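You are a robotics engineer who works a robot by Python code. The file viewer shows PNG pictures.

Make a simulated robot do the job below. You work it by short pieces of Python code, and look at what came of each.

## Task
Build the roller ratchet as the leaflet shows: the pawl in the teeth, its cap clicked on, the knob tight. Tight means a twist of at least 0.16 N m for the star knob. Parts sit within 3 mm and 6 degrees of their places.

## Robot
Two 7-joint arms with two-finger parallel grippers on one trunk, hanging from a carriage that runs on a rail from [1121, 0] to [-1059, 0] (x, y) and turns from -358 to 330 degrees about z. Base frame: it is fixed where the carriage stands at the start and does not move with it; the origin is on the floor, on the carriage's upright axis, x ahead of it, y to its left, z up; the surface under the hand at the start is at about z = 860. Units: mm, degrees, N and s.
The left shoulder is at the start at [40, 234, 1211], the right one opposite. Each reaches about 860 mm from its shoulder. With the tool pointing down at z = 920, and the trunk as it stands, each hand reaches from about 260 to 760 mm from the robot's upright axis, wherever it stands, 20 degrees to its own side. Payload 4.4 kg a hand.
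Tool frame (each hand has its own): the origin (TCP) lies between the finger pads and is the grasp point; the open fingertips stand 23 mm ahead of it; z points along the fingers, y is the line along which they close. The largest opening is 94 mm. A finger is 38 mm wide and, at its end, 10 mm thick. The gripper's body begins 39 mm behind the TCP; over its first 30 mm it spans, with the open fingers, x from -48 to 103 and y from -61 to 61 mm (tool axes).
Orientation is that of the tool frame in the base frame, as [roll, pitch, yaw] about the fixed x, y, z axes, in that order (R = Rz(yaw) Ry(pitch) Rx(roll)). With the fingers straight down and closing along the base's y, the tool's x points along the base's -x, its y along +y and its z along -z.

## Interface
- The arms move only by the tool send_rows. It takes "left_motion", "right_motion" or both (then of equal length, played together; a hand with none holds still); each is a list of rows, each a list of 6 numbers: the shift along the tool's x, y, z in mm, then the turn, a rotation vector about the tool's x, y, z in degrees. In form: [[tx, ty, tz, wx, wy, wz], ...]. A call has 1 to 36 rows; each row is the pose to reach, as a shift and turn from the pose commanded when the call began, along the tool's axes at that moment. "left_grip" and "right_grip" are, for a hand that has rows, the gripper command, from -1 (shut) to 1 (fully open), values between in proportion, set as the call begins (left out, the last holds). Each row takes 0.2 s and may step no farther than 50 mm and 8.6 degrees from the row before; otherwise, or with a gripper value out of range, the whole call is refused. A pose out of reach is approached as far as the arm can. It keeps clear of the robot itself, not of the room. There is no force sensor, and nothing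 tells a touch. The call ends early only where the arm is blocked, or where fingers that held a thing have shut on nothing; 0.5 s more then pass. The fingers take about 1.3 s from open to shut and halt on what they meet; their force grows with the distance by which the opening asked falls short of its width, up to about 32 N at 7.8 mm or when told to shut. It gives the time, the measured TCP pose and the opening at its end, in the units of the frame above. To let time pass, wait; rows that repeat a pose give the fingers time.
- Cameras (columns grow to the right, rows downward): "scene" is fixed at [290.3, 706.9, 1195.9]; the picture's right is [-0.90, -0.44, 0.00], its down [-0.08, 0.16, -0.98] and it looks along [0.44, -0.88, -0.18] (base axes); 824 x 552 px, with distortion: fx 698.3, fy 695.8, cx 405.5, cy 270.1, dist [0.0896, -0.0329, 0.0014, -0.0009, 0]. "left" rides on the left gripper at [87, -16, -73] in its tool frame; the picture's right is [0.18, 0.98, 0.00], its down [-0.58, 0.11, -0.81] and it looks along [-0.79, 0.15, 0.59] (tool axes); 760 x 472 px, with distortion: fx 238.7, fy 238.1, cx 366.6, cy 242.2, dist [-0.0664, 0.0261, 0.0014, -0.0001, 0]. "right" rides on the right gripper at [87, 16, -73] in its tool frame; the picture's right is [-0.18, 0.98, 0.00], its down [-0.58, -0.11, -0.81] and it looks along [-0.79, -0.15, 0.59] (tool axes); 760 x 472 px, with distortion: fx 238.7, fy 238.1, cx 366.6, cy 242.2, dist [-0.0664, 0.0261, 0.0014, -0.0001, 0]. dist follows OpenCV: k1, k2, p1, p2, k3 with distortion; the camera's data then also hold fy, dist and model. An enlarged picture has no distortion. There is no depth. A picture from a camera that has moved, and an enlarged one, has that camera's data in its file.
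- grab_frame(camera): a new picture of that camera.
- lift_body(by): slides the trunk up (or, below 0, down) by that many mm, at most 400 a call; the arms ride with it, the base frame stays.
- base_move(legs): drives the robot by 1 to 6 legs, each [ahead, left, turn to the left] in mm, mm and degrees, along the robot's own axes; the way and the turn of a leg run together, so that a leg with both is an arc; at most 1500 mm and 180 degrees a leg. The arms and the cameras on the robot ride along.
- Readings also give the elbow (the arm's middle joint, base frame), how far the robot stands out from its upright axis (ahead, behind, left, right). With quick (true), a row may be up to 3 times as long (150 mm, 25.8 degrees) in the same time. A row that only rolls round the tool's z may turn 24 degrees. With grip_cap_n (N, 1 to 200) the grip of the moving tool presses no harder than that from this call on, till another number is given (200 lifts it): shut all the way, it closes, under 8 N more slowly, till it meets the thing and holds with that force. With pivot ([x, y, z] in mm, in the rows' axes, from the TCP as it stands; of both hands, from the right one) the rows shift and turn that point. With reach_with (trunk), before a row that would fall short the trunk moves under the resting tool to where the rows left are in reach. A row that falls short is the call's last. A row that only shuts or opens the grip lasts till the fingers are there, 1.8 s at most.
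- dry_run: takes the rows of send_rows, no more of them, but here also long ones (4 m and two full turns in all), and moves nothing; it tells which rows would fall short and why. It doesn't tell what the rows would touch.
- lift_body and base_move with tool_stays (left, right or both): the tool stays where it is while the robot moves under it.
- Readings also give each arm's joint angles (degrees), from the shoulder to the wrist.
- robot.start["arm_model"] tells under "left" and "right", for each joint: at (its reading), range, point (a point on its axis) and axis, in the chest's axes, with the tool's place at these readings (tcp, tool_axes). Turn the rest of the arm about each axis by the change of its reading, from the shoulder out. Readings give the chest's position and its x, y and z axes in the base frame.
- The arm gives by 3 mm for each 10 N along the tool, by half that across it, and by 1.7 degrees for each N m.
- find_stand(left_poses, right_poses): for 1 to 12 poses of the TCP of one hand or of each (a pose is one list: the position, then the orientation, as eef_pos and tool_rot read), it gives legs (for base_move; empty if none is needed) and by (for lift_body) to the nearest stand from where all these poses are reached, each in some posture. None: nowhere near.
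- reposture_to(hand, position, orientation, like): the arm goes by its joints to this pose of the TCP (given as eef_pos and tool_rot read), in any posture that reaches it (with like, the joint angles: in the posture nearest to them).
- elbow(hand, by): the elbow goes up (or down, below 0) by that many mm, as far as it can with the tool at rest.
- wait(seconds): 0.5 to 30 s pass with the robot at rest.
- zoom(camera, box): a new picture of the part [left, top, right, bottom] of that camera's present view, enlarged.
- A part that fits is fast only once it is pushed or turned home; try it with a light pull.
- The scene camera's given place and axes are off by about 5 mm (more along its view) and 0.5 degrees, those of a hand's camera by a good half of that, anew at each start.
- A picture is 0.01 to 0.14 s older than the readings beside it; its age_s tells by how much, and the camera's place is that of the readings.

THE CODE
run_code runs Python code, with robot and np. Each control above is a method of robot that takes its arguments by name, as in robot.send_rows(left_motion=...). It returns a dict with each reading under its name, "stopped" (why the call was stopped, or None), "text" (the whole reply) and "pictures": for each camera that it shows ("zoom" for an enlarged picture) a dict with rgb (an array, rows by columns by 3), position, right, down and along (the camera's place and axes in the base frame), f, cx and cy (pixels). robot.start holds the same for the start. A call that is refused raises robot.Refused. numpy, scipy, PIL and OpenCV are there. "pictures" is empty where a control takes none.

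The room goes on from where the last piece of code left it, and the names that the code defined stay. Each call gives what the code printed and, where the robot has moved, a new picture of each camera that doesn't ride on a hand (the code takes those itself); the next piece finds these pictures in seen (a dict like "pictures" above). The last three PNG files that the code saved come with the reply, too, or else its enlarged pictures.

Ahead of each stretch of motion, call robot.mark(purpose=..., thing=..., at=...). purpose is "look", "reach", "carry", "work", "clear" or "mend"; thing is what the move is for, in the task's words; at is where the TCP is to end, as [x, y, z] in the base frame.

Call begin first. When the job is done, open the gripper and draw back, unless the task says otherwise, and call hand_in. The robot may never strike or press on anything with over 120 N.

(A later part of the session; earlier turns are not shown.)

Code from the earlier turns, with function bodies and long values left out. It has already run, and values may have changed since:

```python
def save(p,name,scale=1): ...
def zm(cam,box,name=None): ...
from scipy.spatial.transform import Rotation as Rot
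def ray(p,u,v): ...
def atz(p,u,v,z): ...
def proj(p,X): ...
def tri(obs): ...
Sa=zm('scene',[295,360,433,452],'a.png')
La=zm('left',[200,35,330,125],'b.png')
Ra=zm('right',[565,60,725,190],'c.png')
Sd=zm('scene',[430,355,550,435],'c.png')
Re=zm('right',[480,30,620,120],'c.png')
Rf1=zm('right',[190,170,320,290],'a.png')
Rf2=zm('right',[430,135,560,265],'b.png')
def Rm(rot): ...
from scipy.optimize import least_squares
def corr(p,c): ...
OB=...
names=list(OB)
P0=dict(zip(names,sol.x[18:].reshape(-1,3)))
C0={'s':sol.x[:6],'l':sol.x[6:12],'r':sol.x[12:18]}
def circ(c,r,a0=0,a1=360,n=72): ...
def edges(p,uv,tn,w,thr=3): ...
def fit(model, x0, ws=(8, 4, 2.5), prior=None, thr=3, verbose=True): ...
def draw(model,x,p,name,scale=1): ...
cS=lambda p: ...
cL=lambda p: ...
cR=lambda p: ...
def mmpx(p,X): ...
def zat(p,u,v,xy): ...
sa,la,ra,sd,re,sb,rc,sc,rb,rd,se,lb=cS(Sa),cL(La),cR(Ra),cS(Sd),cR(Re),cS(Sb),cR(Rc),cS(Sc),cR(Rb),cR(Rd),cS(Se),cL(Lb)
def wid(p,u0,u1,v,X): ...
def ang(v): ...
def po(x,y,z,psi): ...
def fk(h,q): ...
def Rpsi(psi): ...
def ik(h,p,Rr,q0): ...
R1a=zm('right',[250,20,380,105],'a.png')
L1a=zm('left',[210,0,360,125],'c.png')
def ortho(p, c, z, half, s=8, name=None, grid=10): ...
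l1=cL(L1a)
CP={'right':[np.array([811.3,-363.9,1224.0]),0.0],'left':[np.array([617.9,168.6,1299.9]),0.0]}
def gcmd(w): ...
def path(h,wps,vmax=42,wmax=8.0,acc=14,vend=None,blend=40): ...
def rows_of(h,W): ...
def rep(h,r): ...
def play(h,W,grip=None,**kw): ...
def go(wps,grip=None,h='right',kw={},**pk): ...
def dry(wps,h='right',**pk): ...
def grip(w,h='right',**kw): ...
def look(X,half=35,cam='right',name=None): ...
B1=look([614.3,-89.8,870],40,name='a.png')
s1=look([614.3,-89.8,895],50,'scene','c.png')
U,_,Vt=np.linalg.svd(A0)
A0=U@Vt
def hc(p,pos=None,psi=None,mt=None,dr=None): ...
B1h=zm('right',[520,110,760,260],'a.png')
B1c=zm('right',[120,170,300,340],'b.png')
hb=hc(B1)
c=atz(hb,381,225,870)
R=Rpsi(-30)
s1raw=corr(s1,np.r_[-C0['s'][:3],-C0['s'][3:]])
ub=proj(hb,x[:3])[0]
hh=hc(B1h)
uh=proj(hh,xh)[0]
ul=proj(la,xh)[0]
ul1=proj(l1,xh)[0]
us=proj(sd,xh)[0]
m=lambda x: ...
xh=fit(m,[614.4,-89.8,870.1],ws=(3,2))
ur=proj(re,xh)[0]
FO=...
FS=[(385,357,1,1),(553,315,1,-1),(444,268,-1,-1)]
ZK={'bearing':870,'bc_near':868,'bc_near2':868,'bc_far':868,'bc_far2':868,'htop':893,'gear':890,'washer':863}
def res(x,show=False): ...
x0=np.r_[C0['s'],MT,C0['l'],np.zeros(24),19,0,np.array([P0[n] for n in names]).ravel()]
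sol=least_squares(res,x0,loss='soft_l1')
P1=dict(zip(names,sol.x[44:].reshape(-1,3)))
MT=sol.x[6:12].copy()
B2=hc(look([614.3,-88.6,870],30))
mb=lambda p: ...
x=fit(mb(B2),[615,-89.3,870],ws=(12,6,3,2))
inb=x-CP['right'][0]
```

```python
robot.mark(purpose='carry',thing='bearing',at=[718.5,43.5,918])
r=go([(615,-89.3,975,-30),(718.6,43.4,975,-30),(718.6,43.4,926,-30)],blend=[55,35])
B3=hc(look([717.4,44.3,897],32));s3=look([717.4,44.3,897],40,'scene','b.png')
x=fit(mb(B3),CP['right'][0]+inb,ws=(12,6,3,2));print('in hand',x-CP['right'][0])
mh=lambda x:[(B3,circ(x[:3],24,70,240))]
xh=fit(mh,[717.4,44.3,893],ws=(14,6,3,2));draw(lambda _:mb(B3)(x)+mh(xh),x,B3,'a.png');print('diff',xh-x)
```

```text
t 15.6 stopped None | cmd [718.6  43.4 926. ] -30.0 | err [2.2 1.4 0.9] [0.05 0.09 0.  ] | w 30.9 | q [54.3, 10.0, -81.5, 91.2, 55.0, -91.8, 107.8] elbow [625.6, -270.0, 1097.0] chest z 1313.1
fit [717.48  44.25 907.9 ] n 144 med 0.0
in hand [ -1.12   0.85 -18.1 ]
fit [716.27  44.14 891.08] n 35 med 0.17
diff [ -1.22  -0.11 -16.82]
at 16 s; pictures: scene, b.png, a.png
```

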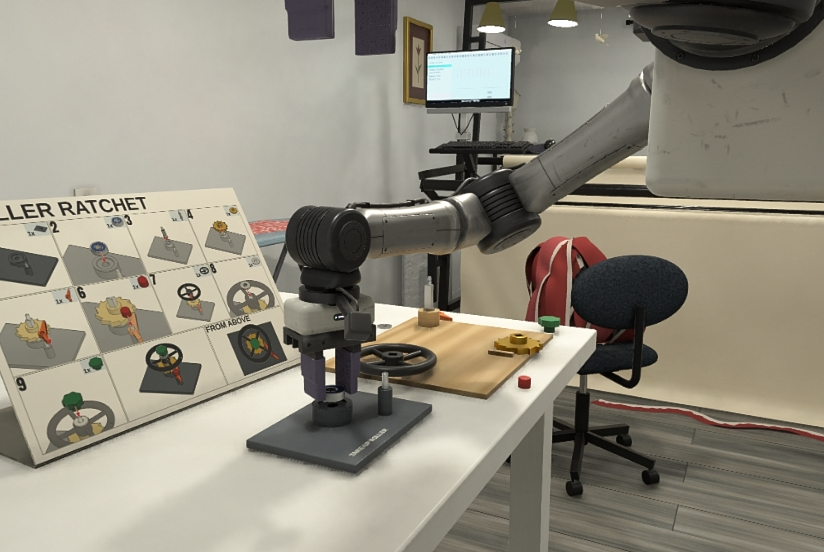

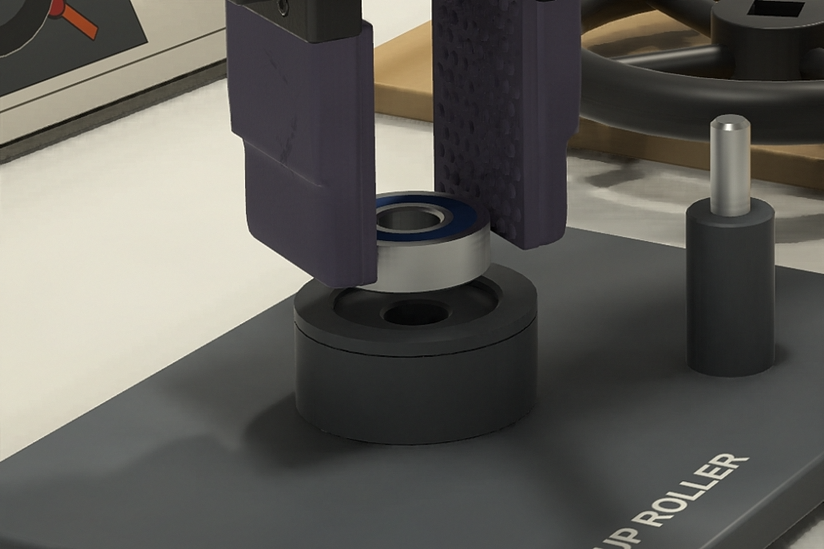

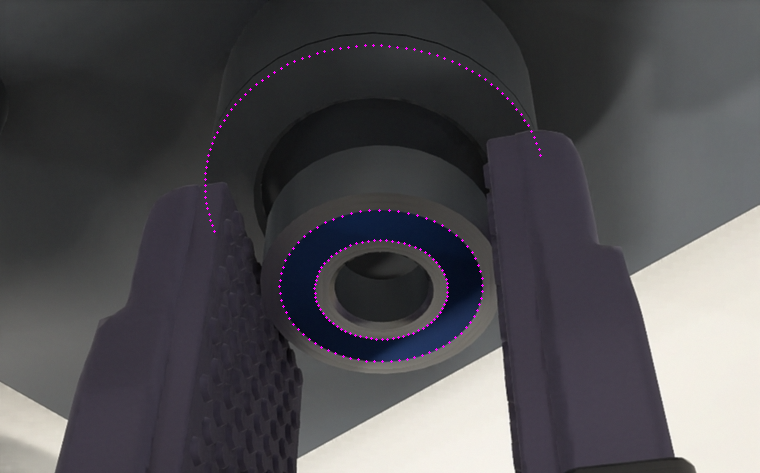

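```python
def bright(p,g=0.55):
    q=dict(p);q['rgb']=(255*(p['rgb']/255.)**g).astype(np.uint8);q.pop('_g',None);return q
b3,s3b=bright(B3),bright(s3)
xb=x.copy()
def mm(x):
    d=x[:3];H=np.r_[x[3:5],893]
    return [(s3b,circ(xb+d,r,130,320)) for r in (13.42,8.8)]+[(s3b,circ(H,24,20,230)),(b3,circ(H-d,24,80,225)),(b3,circ(H-d,x[5],85,250))]
y=fit(mm,[1.2,0.1,1.5,717.4,44.3,17.2],ws=(5,3,2),thr=1.2,prior=lambda x:[(x[3]-717.4)/.1,(x[4]-44.3)/.1])
print('bearing - housing',xb+y[:3]-np.r_[y[3:5],893])
draw(mm,y,b3,'a.png');draw(mm,y,s3b,'b.png')
```

```text
fit [  1.71  -0.55   1.4  717.8   43.75  17.15] n 353 med 0.24
bearing - housing [ 1.39 -0.05 16.3 ]
at 16 s; pictures: a.png, b.png
```

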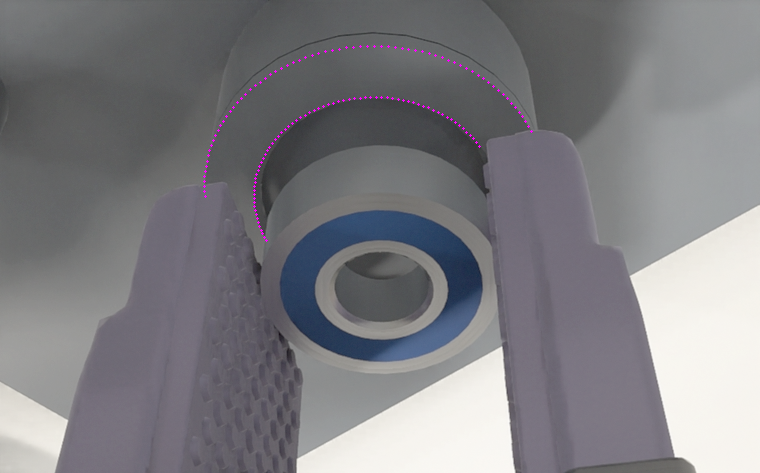

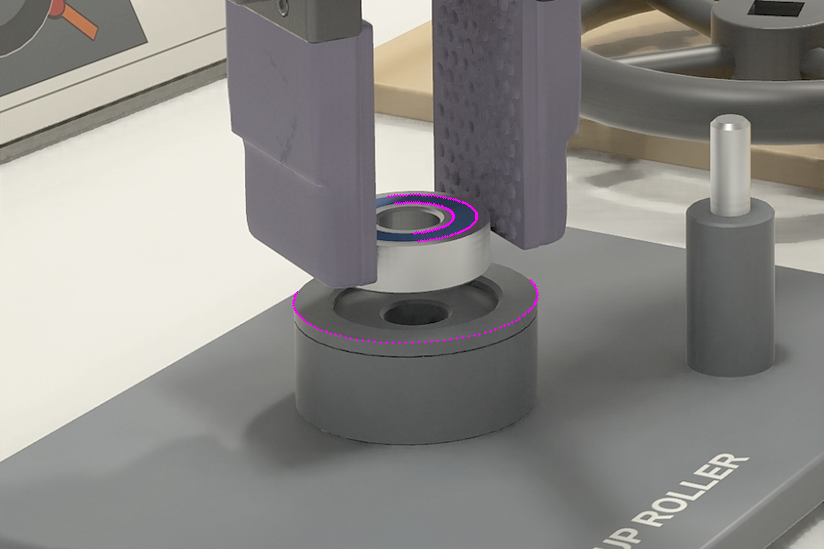

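```python
r=go([(717.25,43.45,921,-30)],acc=4)
B4=hc(look([717.4,44.3,897],32));s4=look([717.4,44.3,897],40,'scene')
b3,s3b=bright(B4),bright(s4);xb=fit(mb(B4),CP['right'][0]+inb,ws=(6,3,2))
y=fit(mm,y,ws=(6,3,2),thr=1.2,prior=lambda x:[(x[3]-717.4)/.1,(x[4]-44.3)/.1,(x[5]-17.15)/.01])
print('bearing - housing',xb+y[:3]-np.r_[y[3:5],893])
draw(mm,y,b3,'a.png');draw(mm,y,s3b,'b.png')
```

```text
t 16.4 stopped None | cmd [717.25  43.45 921.  ] -30.0 | err [-0.55  1.35  0.5 ] [-0.04  0.14  0.  ] | w 30.9 | q [53.7, 10.0, -81.9, 91.0, 54.4, -91.3, 107.9] elbow [624.9, -269.7, 1095.0] chest z 1313.1
fit [716.15  44.29 902.88] n 144 med 0.01
fit [  0.97  -0.61   0.34 717.68  43.66  17.15] n 299 med 0.29
bearing - housing [-0.56  0.02 10.22]
at 16 s; pictures: scene, a.png, b.png
```

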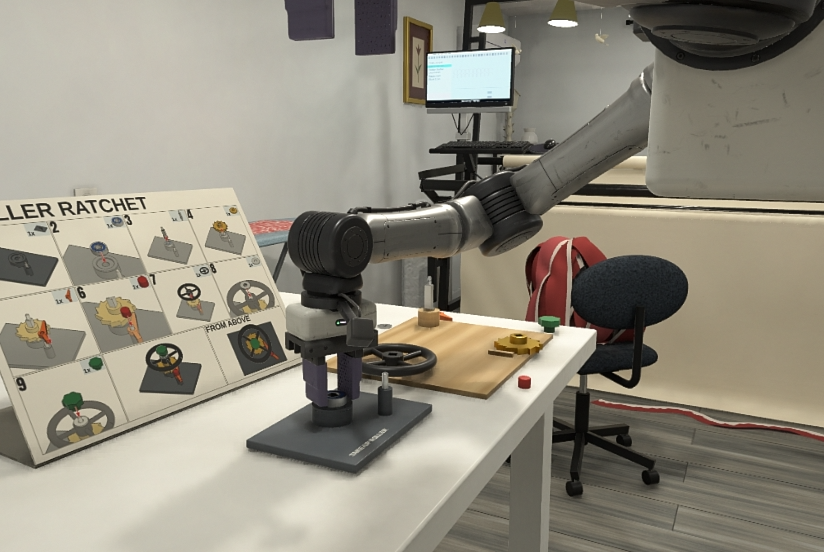

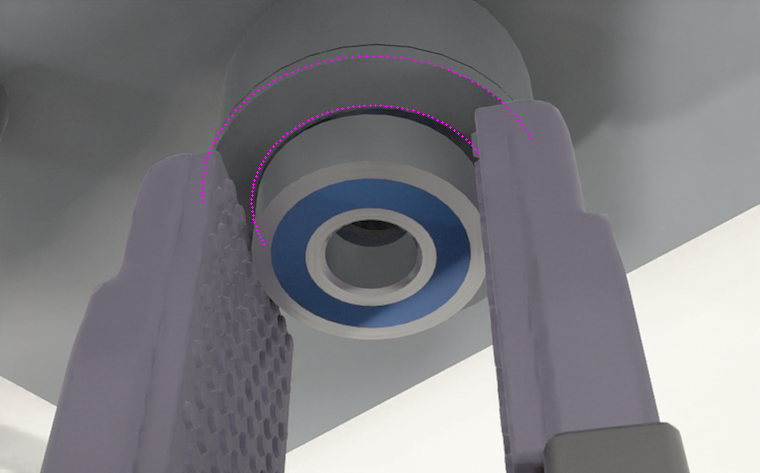

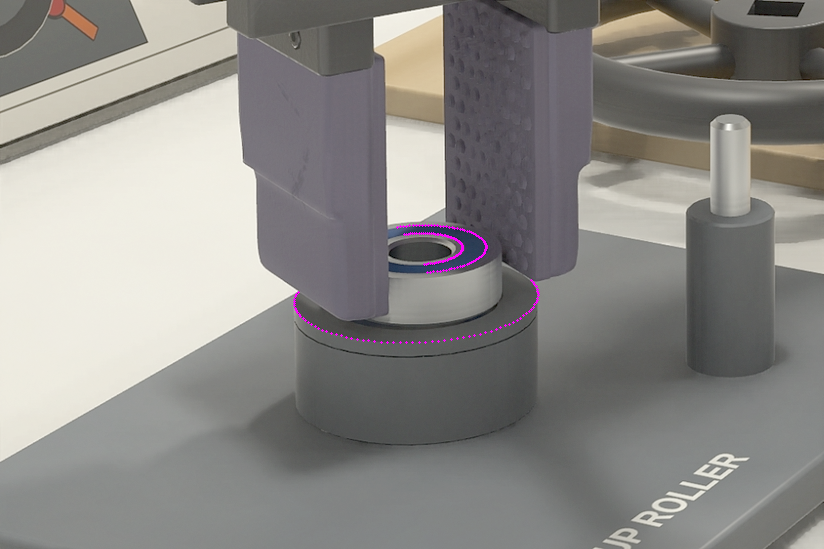

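```python
robot.mark(purpose='work',thing='bearing',at=[717.7,43.45,915])
r=play('right',[(717.7,43.45,z,-30) for z in (920,918.3,916.5,915)])
def chk_b():
    global b3,s3b,xb,y
    B4=hc(look([717.4,44.3,897],32));s4=look([717.4,44.3,897],40,'scene')
    b3,s3b=bright(B4),bright(s4);xb=fit(mb(B4),CP['right'][0]+inb,ws=(10,6,3,2));print('in hand',xb-CP['right'][0])
    y[:3]=np.array([717.7,43.7,900])-xb
    y=fit(mm,y,ws=(6,3,2),thr=1.2,prior=lambda x:[(x[3]-717.4)/.1,(x[4]-44.3)/.1,(x[5]-17.15)/.01])
    print('bearing - housing',xb+y[:3]-np.r_[y[3:5],893])
    draw(mm,y,b3,'a.png');draw(mm,y,s3b,'b.png')
chk_b()
```

```text
t 17.3 stopped None | cmd [717.7   43.45 915.  ] -30.0 | err [-0.5   0.65  3.6 ] [0.05 0.09 0.  ] | w 30.9 | q [53.4, 9.9, -81.9, 90.5, 54.2, -90.9, 107.5] elbow [626.9, -269.9, 1095.5] chest z 1313.2
fit [716.58  44.3  896.91] n 144 med 0.0
in hand [ -1.12   0.85 -18.09]
fit [  1.33  -0.93   3.14 717.82  43.72  17.33] n 318 med 0.17
bearing - housing [ 0.09 -0.35  7.05]
at 17 s; pictures: scene, a.png, b.png
```

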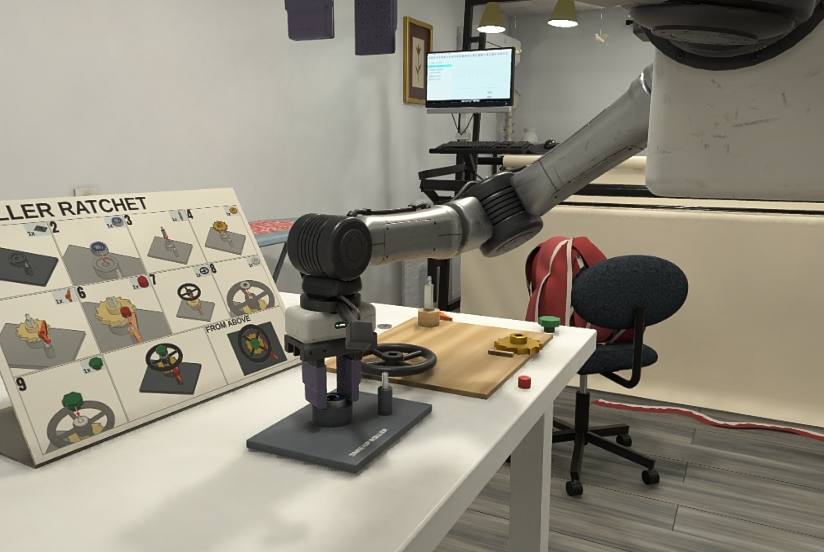

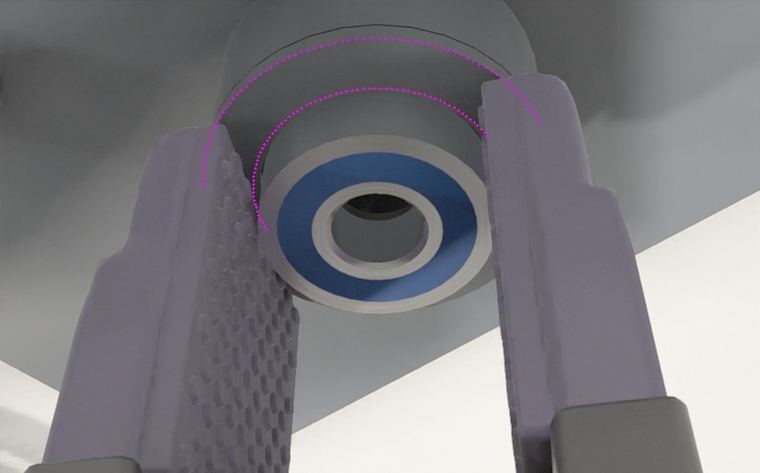

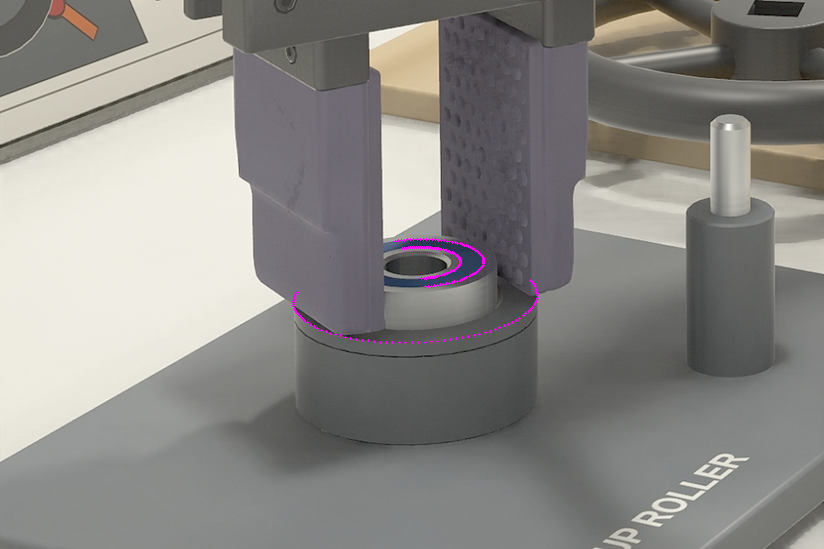

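```python
robot.mark(purpose='clear',thing='bearing',at=[717.7,43.45,918])
r=play('right',[(717.7,43.45,917.8,-30)]);r=grip(42)
robot.mark(purpose='reach',thing='shaft',at=[806.4,-425.4,938])
r=go([(717.7,43.45,1000,-30),(806.4,-425.6,1025,0),(806.4,-425.6,955,0)],blend=[50,45],vend=10)
H1=hc(look([806.4,-425.4,925],45,name='a.png'));s5=look([806.4,-425.4,920],50,'scene','b.png')
lz=cL(look([717.5,44,900],50,'left','c.png'))
```

```text
t 17.7 stopped None | cmd [717.7   43.45 917.8 ] -30.0 | err [-0.5   0.65  0.8 ] [0.05 0.09 0.  ] | w 30.9 | q [53.5, 9.9, -81.9, 90.5, 54.2, -91.0, 107.5] elbow [626.9, -269.9, 1095.5] chest z 1313.0
t 18.5 stopped None | cmd [717.7   43.45 917.8 ] -30.0 | err [-0.5   0.55  0.7 ] [0.05 0.09 0.  ] | w 41.7 | q [53.5, 9.9, -81.9, 90.5, 54.2, -91.0, 107.5] elbow [626.9, -269.9, 1095.5] chest z 1313.1
t 22.6 stopped None | cmd [ 806.4 -425.6  955. ] 0.0 | err [ 0.1  0.9 -0.1] [0.1 0.1 0.1] | w 41.7 | q [55.6, 58.3, -71.4, 85.4, 73.4, -77.6, 26.0] elbow [511.2, -535.9, 1198.8] chest z 1313.3
at 23 s; pictures: scene, a.png, b.png, c.png
```

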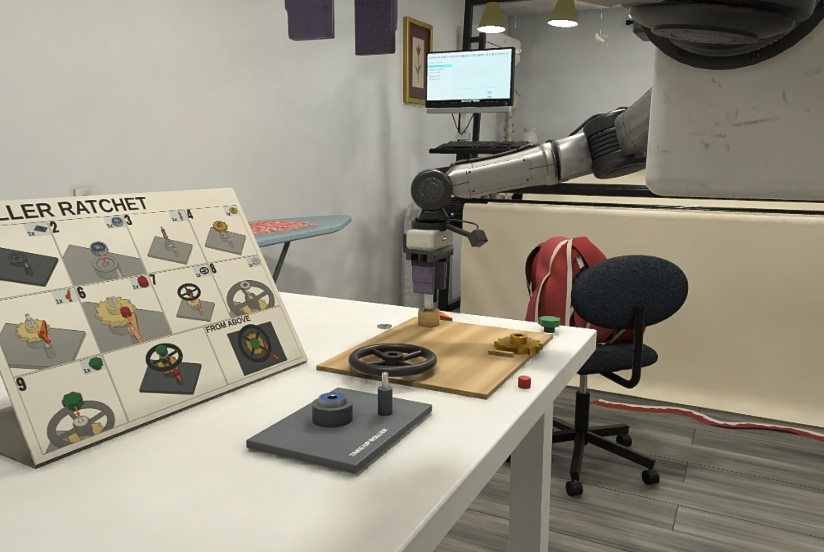

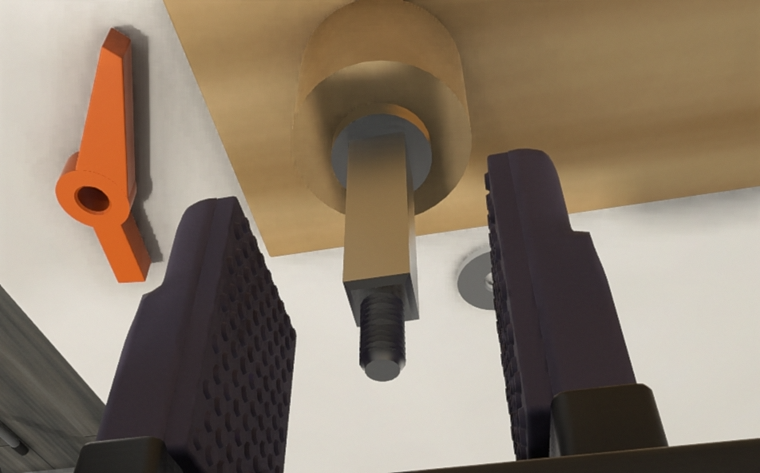

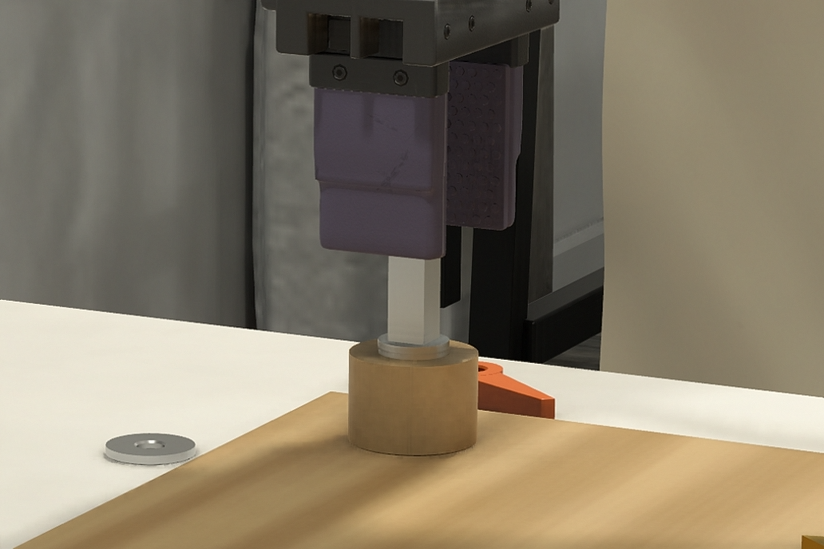

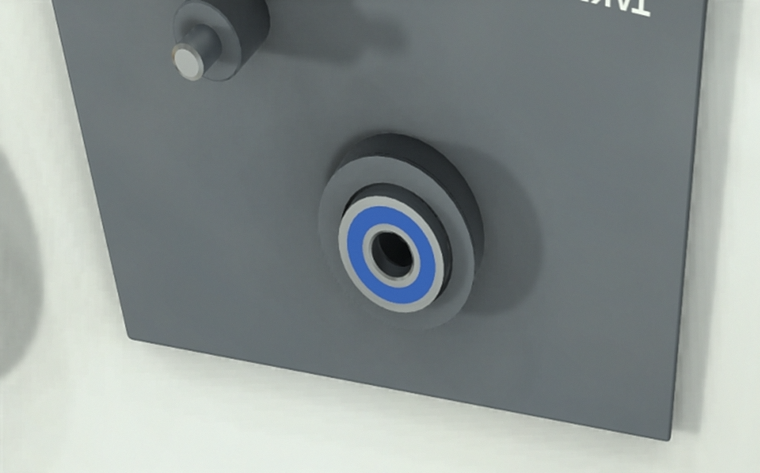

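```python
def seg(a,b,n=20,m=.08): return np.array(a,float)+np.linspace(m,1-m,n)[:,None]*(np.array(b,float)-np.array(a,float))
def Rz(a): return Rot.from_euler('z',a,degrees=True).as_matrix()
print(atz(H1,382,370,959),atz(H1,381,157,900),atz(H1,92,201,870))
def shaft_edges(x):
    c=np.array(x[:3]);R=Rz(x[3])
    if len(x)>4: R=Rot.from_rotvec(np.radians([x[4],x[5],0])).as_matrix()@R
    L=[circ([0,0,0],11,60,290),circ([0,0,59],3,n=30),seg((-6,-6,2),(-6,-6,43)),seg((-6,6,2),(-6,6,43)),seg((-6,-6,43),(-6,6,43)),seg((6,6,15),(6,6,43))]
    return [c+X@R.T for X in L]
ms=lambda x:[(H1,X) for X in shaft_edges(x)]
xs=fit(ms,[806.4,-425.4,900,0],ws=(8,4,2),thr=2);draw(ms,xs,H1,'a.png',1.5)
```

```text
[ 807.02 -425.01  959.  ] [ 806.35 -425.05  900.  ] [ 825.15 -512.62  870.  ]
fit [ 807.09 -425.12  899.91   -0.14] n 181 med 0.27
at 23 s; pictures: a.png
```

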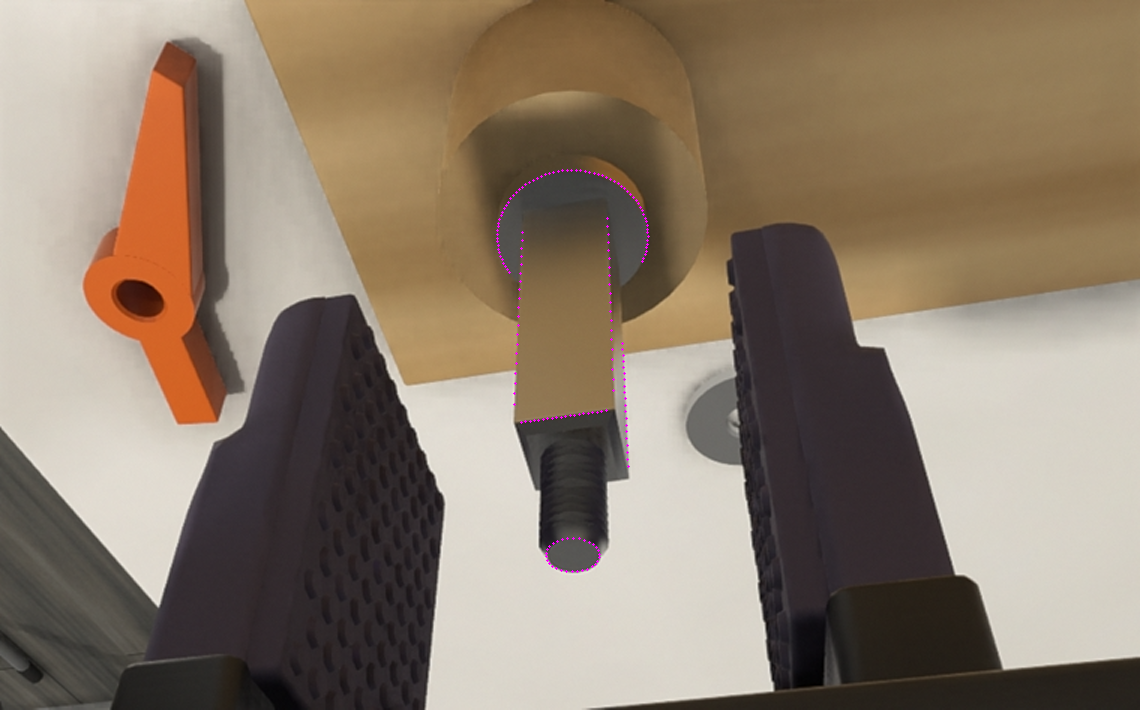

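```python
r=go([(807.0,-425.1,934,0)],grip=24,acc=8);r=grip(0)
H1=hc(look([806.4,-425.4,925],40));xs=fit(ms,[807,-425.1,900,0],ws=(10,4,2),thr=2);ins=xs[:3]-CP['right'][0];print('in hand',ins)
assert 8<r['right_gripper_width']<13
robot.mark(purpose='carry',thing='shaft',at=[716.6,44.3,938])
r=go([(807,-425.1,1025,0),(716.4,44.3,1015,3),(716.4,44.3,974,3)],blend=[45,30],acc=10,vend=8)
H2=hc(look([717.4,44.3,925],45,name='a.png'));s6=look([717.4,44.3,915],40,'scene','b.png')
```

```text
t 23.5 stopped None | cmd [ 807.  -425.1  934. ] 0.0 | err [ 0.5  0.1 -0.1] [0.1 0.1 0.1] | w 23.5 | q [54.1, 56.9, -71.7, 83.1, 72.5, -75.6, 25.2] elbow [513.2, -533.0, 1185.9] chest z 1313.3
t 24.4 stopped None | cmd [ 807.  -425.1  934. ] 0.0 | err [ 0.4  0.1 -0.1] [0.1 0.1 0.1] | w 11.3 | q [54.1, 56.9, -71.7, 83.1, 72.5, -75.6, 25.3] elbow [513.2, -533.0, 1185.9] chest z 1313.3
fit [ 807.63 -424.87  897.75   12.53] n 142 med 0.72
in hand [  0.63   0.23 -36.25]
t 28.6 stopped None | cmd [716.4  44.3 974. ] 3.0 | err [-1.   1.3  0.9] [ 0.29  0.22 -0.1 ] | w 11.3 | q [59.5, 10.9, -82.1, 96.2, 60.6, -94.2, 79.2] elbow [646.9, -276.8, 1125.4] chest z 1312.8
at 29 s; pictures: scene, a.png, b.png
```

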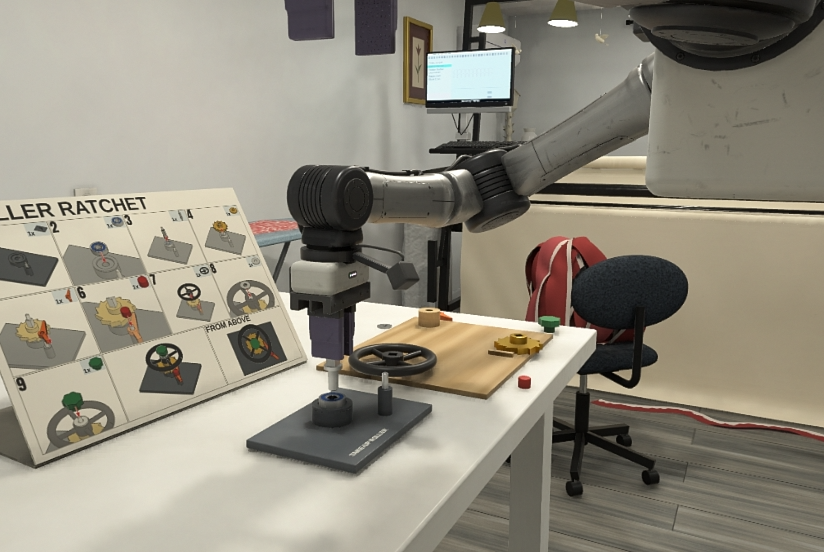

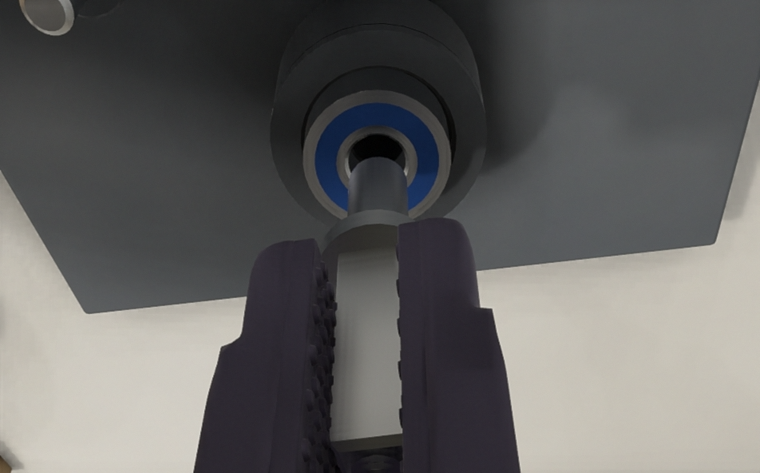

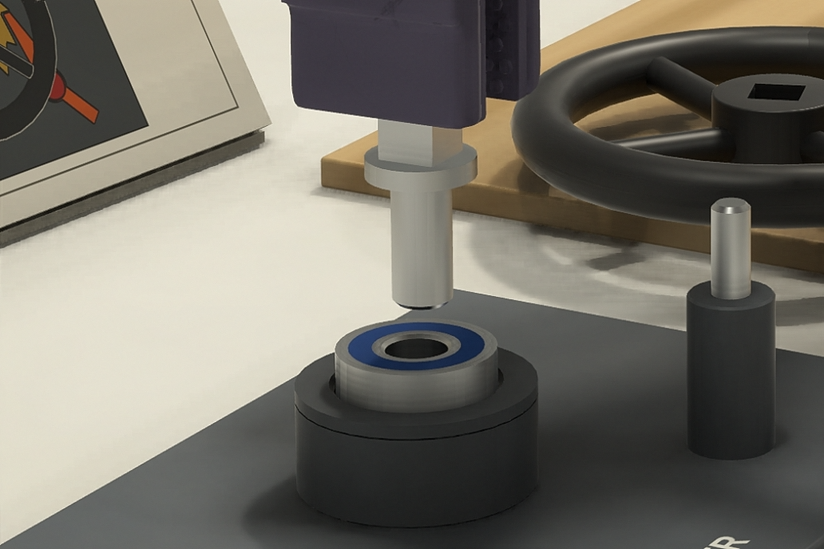

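```python
def sil(p,c,r,z0,z1,sides=(1,-1),n=20):
    d=p['position'][:2]-np.array(c[:2]);D=np.linalg.norm(d);a=np.arctan2(d[1],d[0]);b=np.arccos(r/D)
    return [(p,seg([c[0]+r*np.cos(a+s*b),c[1]+r*np.sin(a+s*b),z0],[c[0]+r*np.cos(a+s*b),c[1]+r*np.sin(a+s*b),z1],n,0)) for s in sides]
def shift(p,d):
    q=dict(p);q['position']=p['position']+d
    if 'tcp' in q: q['tcp']=p['tcp']+d
    return q
AX=np.array([717.7,43.7,900.])
def shaft_meas(z0):
    H=hc(look([717.4,44.3,905],25));s=look([717.4,44.3,915],40,'scene')
    xh=fit(lambda x:[(H,circ(x[:3],13.42,50,310)),(H,circ(x[:3],8.8,70,290))],AX,ws=(14,6,3,2))
    xs_=fit(lambda x:[(s,circ([x[0],x[1],900],r,-20,260)) for r in (13.42,8.8)],AX[:2],ws=(4,3,2))
    H=bright(shift(H,AX-xh));s=shift(s,np.r_[AX[:2]-xs_,0]);print('hand offset',AX-xh)
    m=lambda x:sil(s,x,x[3],x[2]+2,x[2]+15)+[(s,circ(x[:3],x[3],50,195,30))]+sil(H,x,x[3],x[2]+2,x[2]+12)+[(H,circ(x[:3],x[3],100,250,30))]
    x=fit(m,[*(H['tcp'][:2]),z0,6],ws=(7,4,2),thr=2);draw(m,x,H,'a.png');draw(m,x,s,'b.png');print('tip - bore',x[:3]-AX,'in hand',x[:3]-H['tcp']);return x
x=shaft_meas(911)
```

```text
fit [717.57  43.74 900.28] n 144 med 0.25
fit [718.04  43.09] n 144 med 0.01
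hand offset [ 0.13 -0.04 -0.28]
fit [715.67  44.24 910.73   6.01] n 140 med 0.25
tip - bore [-2.03  0.54 10.73] in hand [ -0.86  -0.02 -62.98]
at 29 s; pictures: a.png, b.png
```

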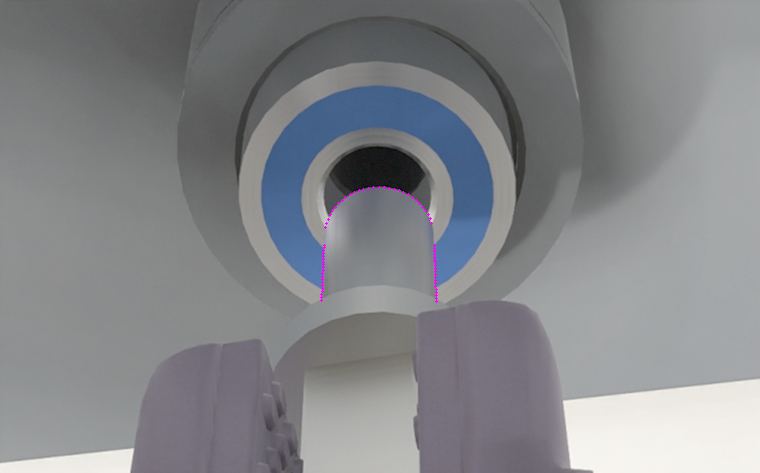

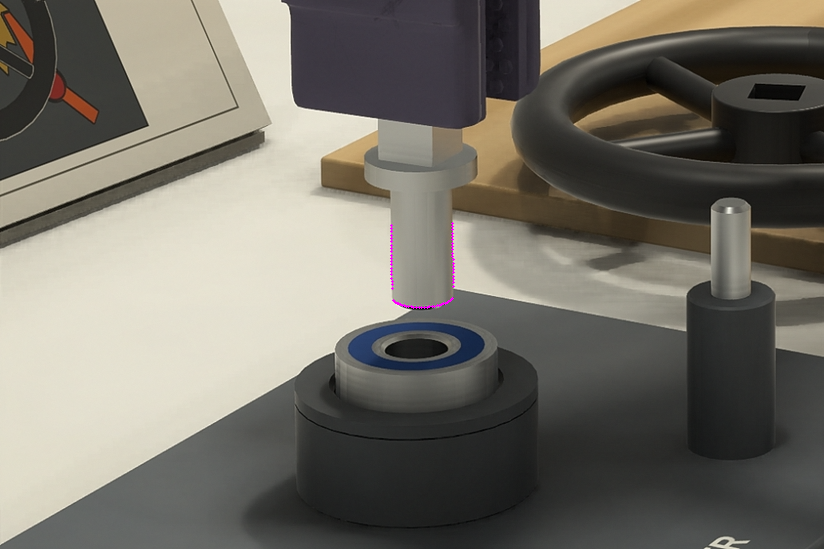

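```python
r=go([(718.2,43.8,965.5,3)],acc=4)
x=shaft_meas(902.3)
```

```text
t 29.8 stopped None | cmd [718.2  43.8 965.5] 3.0 | err [-1.1  0.7  0. ] [-0.2  -0.01 -0.2 ] | w 11.3 | q [59.1, 10.7, -82.6, 95.1, 59.8, -93.7, 78.6] elbow [642.2, -273.2, 1123.8] chest z 1312.8
fit [717.15  44.48 900.17] n 144 med 0.24
fit [718.06  43.06] n 143 med 0.24
hand offset [ 0.55 -0.78 -0.17]
fit [717.91  42.97 902.2    6.01] n 140 med 0.2
tip - bore [ 0.21 -0.73  2.2 ] in hand [ -0.84  -0.05 -63.13]
at 30 s; pictures: scene, a.png, b.png
```

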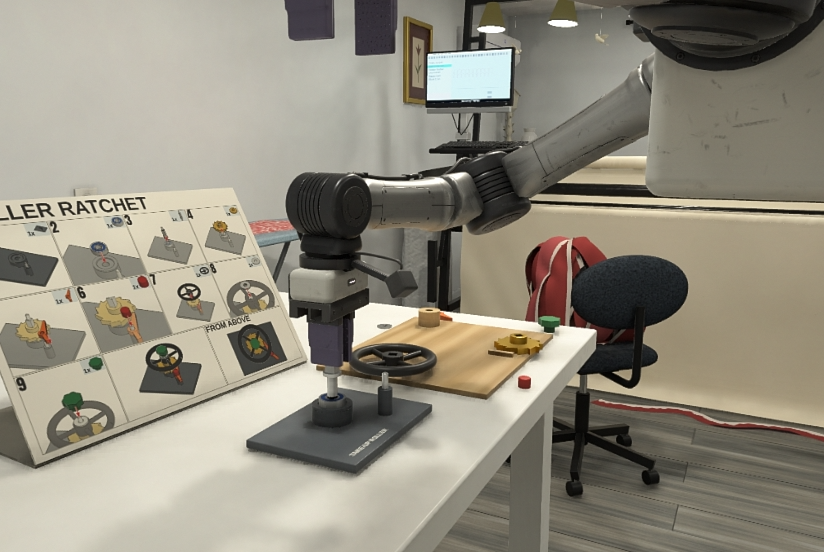

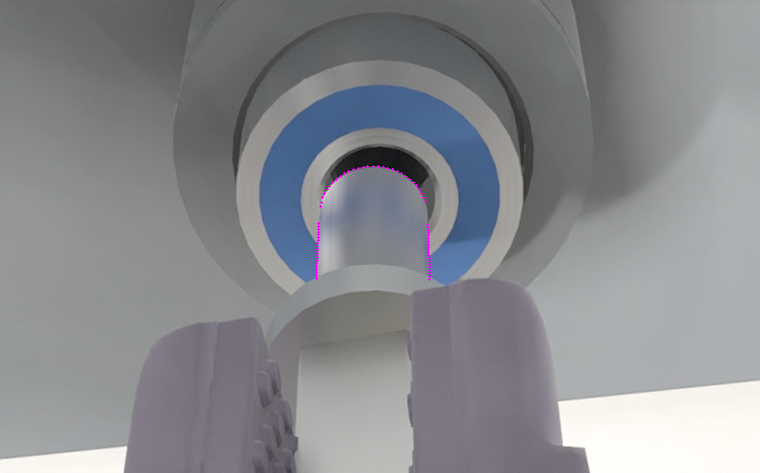

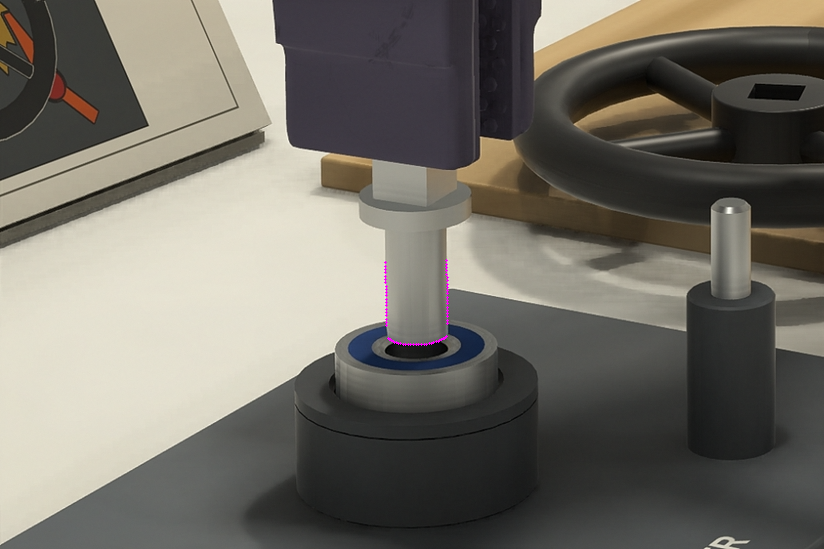

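```python
robot.mark(purpose='work',thing='shaft',at=[718,44.2,936])
r=play('right',[(718.1-0.04*i,44.25,z,3) for i,z in enumerate((964,961.5,958,954,950,945.5,941,938,936))])
s7=look([717.4,44.3,915],40,'scene','b.png');H=hc(look([717.4,44.3,905],25,name='a.png'))
```

```text
t 31.8 stopped None | cmd [717.78  44.25 936.  ] 3.0 | err [-0.68  1.35  2.5 ] [-0.1  -0.01  0.  ] | w 11.3 | q [57.0, 10.3, -83.9, 92.5, 57.6, -91.1, 77.2] elbow [636.2, -271.7, 1108.8] chest z 1313.0
at 32 s; pictures: scene, b.png, a.png
```

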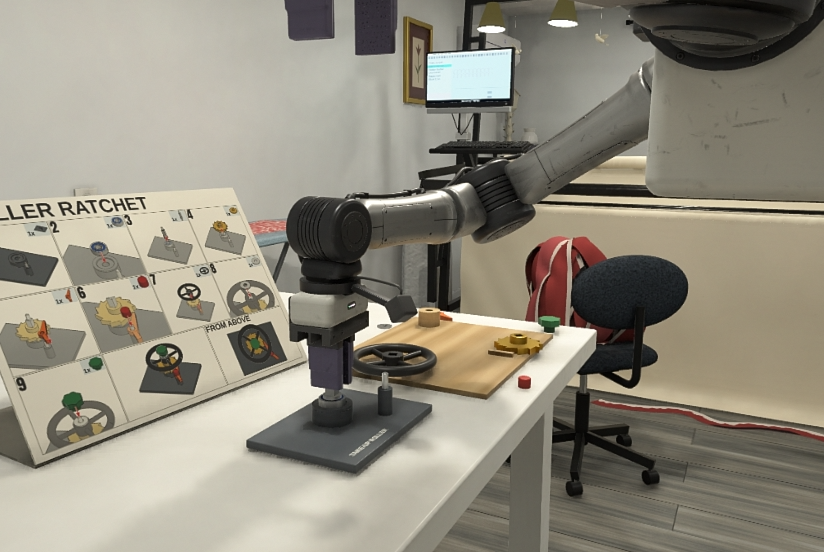

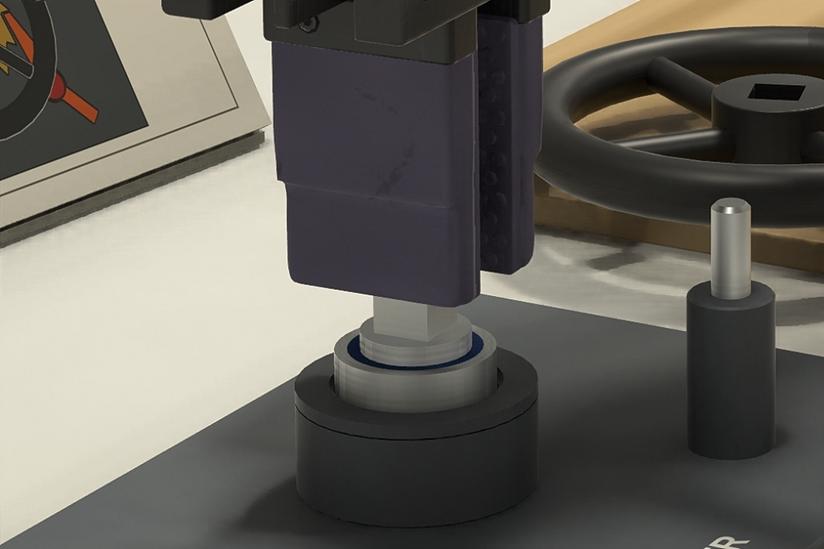

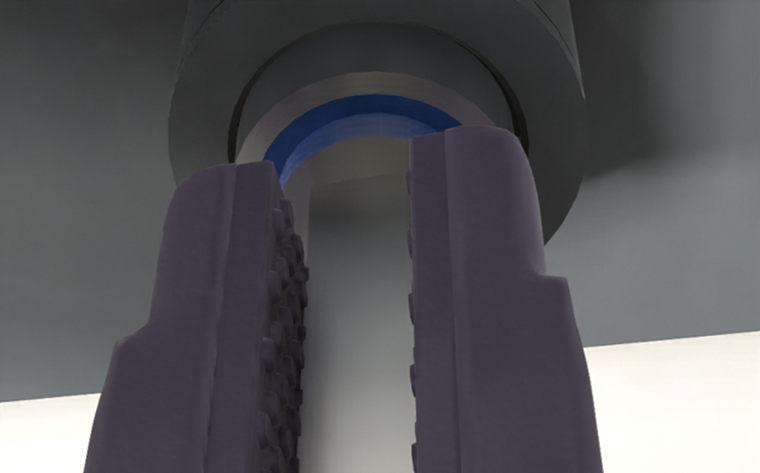

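```python
robot.mark(purpose='clear',thing='shaft',at=[717.8,44.2,936])
r=grip(42)
H1=hc(look([717.7,43.7,930],42));xs=fit(ms,[717.3,44.2,904,3],ws=(10,4,2),thr=2);draw(ms,xs,H1,'c.png')
robot.mark(purpose='reach',thing='ratchet wheel',at=[614.8,-356,903])
r=go([(717.8,44.2,1030,3),(614.8,-356,985,0),(614.8,-356,922,0)],blend=[38,45],vend=10)
G1=hc(look([614.5,-356,882],42,name='a.png'));s8=look([717.4,44.3,930],45,'scene','b.png');l8=cL(look([717.5,44,930],50,'left'))
```

```text
t 32.8 stopped None | cmd [717.78  44.25 936.  ] 3.0 | err [-1.08  1.85  0.7 ] [-0.1  -0.01  0.  ] | w 41.7 | q [56.9, 10.3, -84.0, 92.3, 57.5, -90.9, 77.1] elbow [634.9, -271.4, 1109.4] chest z 1312.8
fit [717.34  44.11 903.49   3.  ] n 159 med 0.24
t 36.6 stopped None | cmd [ 614.8 -356.   922. ] 0.0 | err [-1.1  0.6  0.8] [ 0.2  0.2 -0.2] | w 41.7 | q [43.5, 72.9, -80.0, 122.8, 59.0, -69.1, 54.6] elbow [420.8, -584.3, 1217.8] chest z 1313.1
at 37 s; pictures: scene, c.png, a.png, b.png
```

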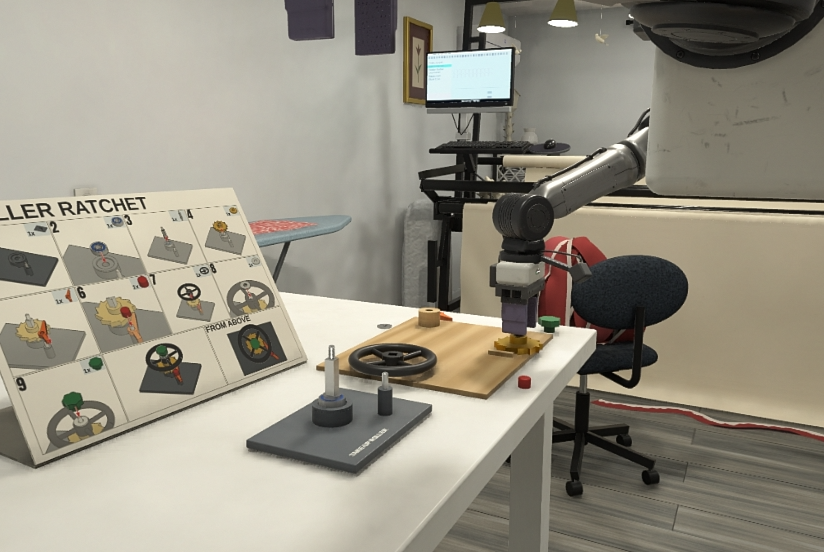

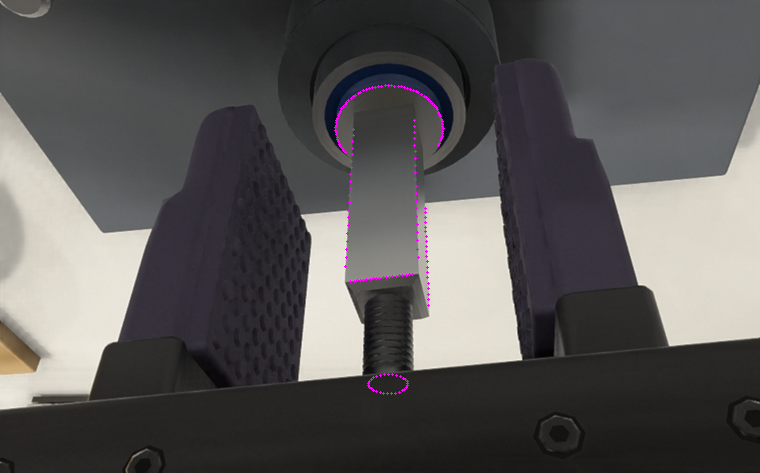

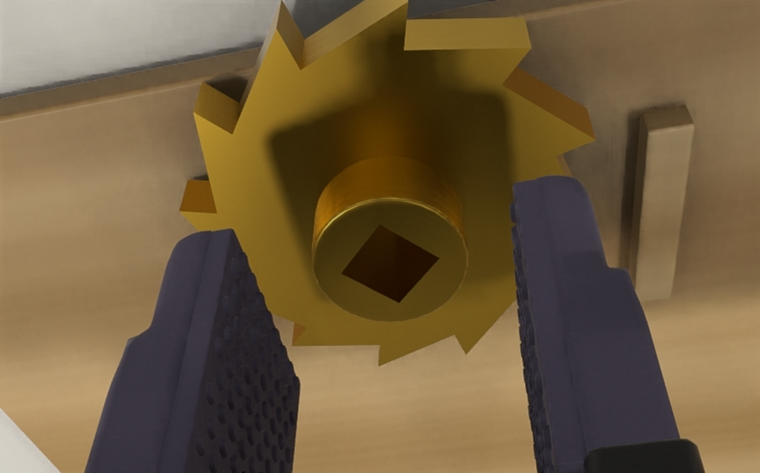

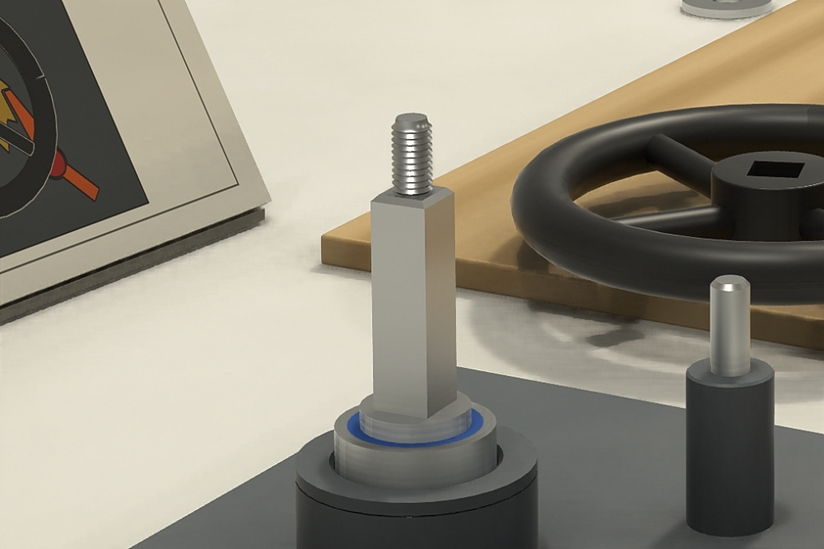

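```python
def gear_edges(x,teeth=range(12),sq=6.35):
    c=np.array(x[:3]);R=Rz(x[3]) # c: top of the hub
    if len(x)>4: R=Rot.from_rotvec(np.radians([x[4],x[5],0])).as_matrix()@R
    C=[(sq,sq,0),(-sq,sq,0),(-sq,-sq,0),(sq,-sq,0)];L=[seg(C[i],C[(i+1)%4],12,.12) for i in range(4)] if sq else []
    pt=lambda r,a:(r*np.cos(np.radians(a)),r*np.sin(np.radians(a)),-12)
    for k in teeth: L+=[seg(pt(32,30*k),pt(39,30*k),5,.2),seg(pt(39,30*k),pt(32,30*k+30),10,.12)]
    return [c+X@R.T for X in L]
mg=lambda x:[(G1,X) for X in gear_edges(x)]
xg=fit(mg,[*atz(G1,390,265,890),44.6],ws=(8,4,2),thr=2);draw(mg,xg,G1,'a.png')
assert np.linalg.norm(xg[:3]-[614.8,-356,890])<2.5
r=go([(xg[0],xg[1],903+xg[2]-890,0)],acc=8);r=grip(0)
G1=hc(look([614.5,-356,882],42));xg=fit(mg,xg,ws=(10,4,2),thr=2);draw(mg,xg,G1,'b.png');ing=xg-np.r_[CP['right'][0],0];print(ing)
```

```text
fit [ 615.48 -356.55  889.78   45.13] n 189 med 0.23
t 37.6 stopped None | cmd [ 615.48 -356.55  902.78] 0.0 | err [-0.98  0.75  0.52] [ 0.1  0.2 -0.2] | w 41.7 | q [42.0, 71.5, -80.6, 120.3, 57.5, -67.3, 54.3] elbow [424.8, -581.2, 1205.8] chest z 1313.1
t 38.6 stopped None | cmd [ 615.48 -356.55  902.78] 0.0 | err [-1.08  0.85  0.62] [ 0.1  0.2 -0.2] | w 27.7 | q [42.0, 71.4, -80.6, 120.3, 57.4, -67.3, 54.3] elbow [424.8, -581.2, 1205.8] chest z 1313.1
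fit [ 615.   -356.49  889.6    45.08] n 180 med 0.23
[ -0.48   0.05 -13.18  45.08]
at 39 s; pictures: scene, a.png, b.png
```

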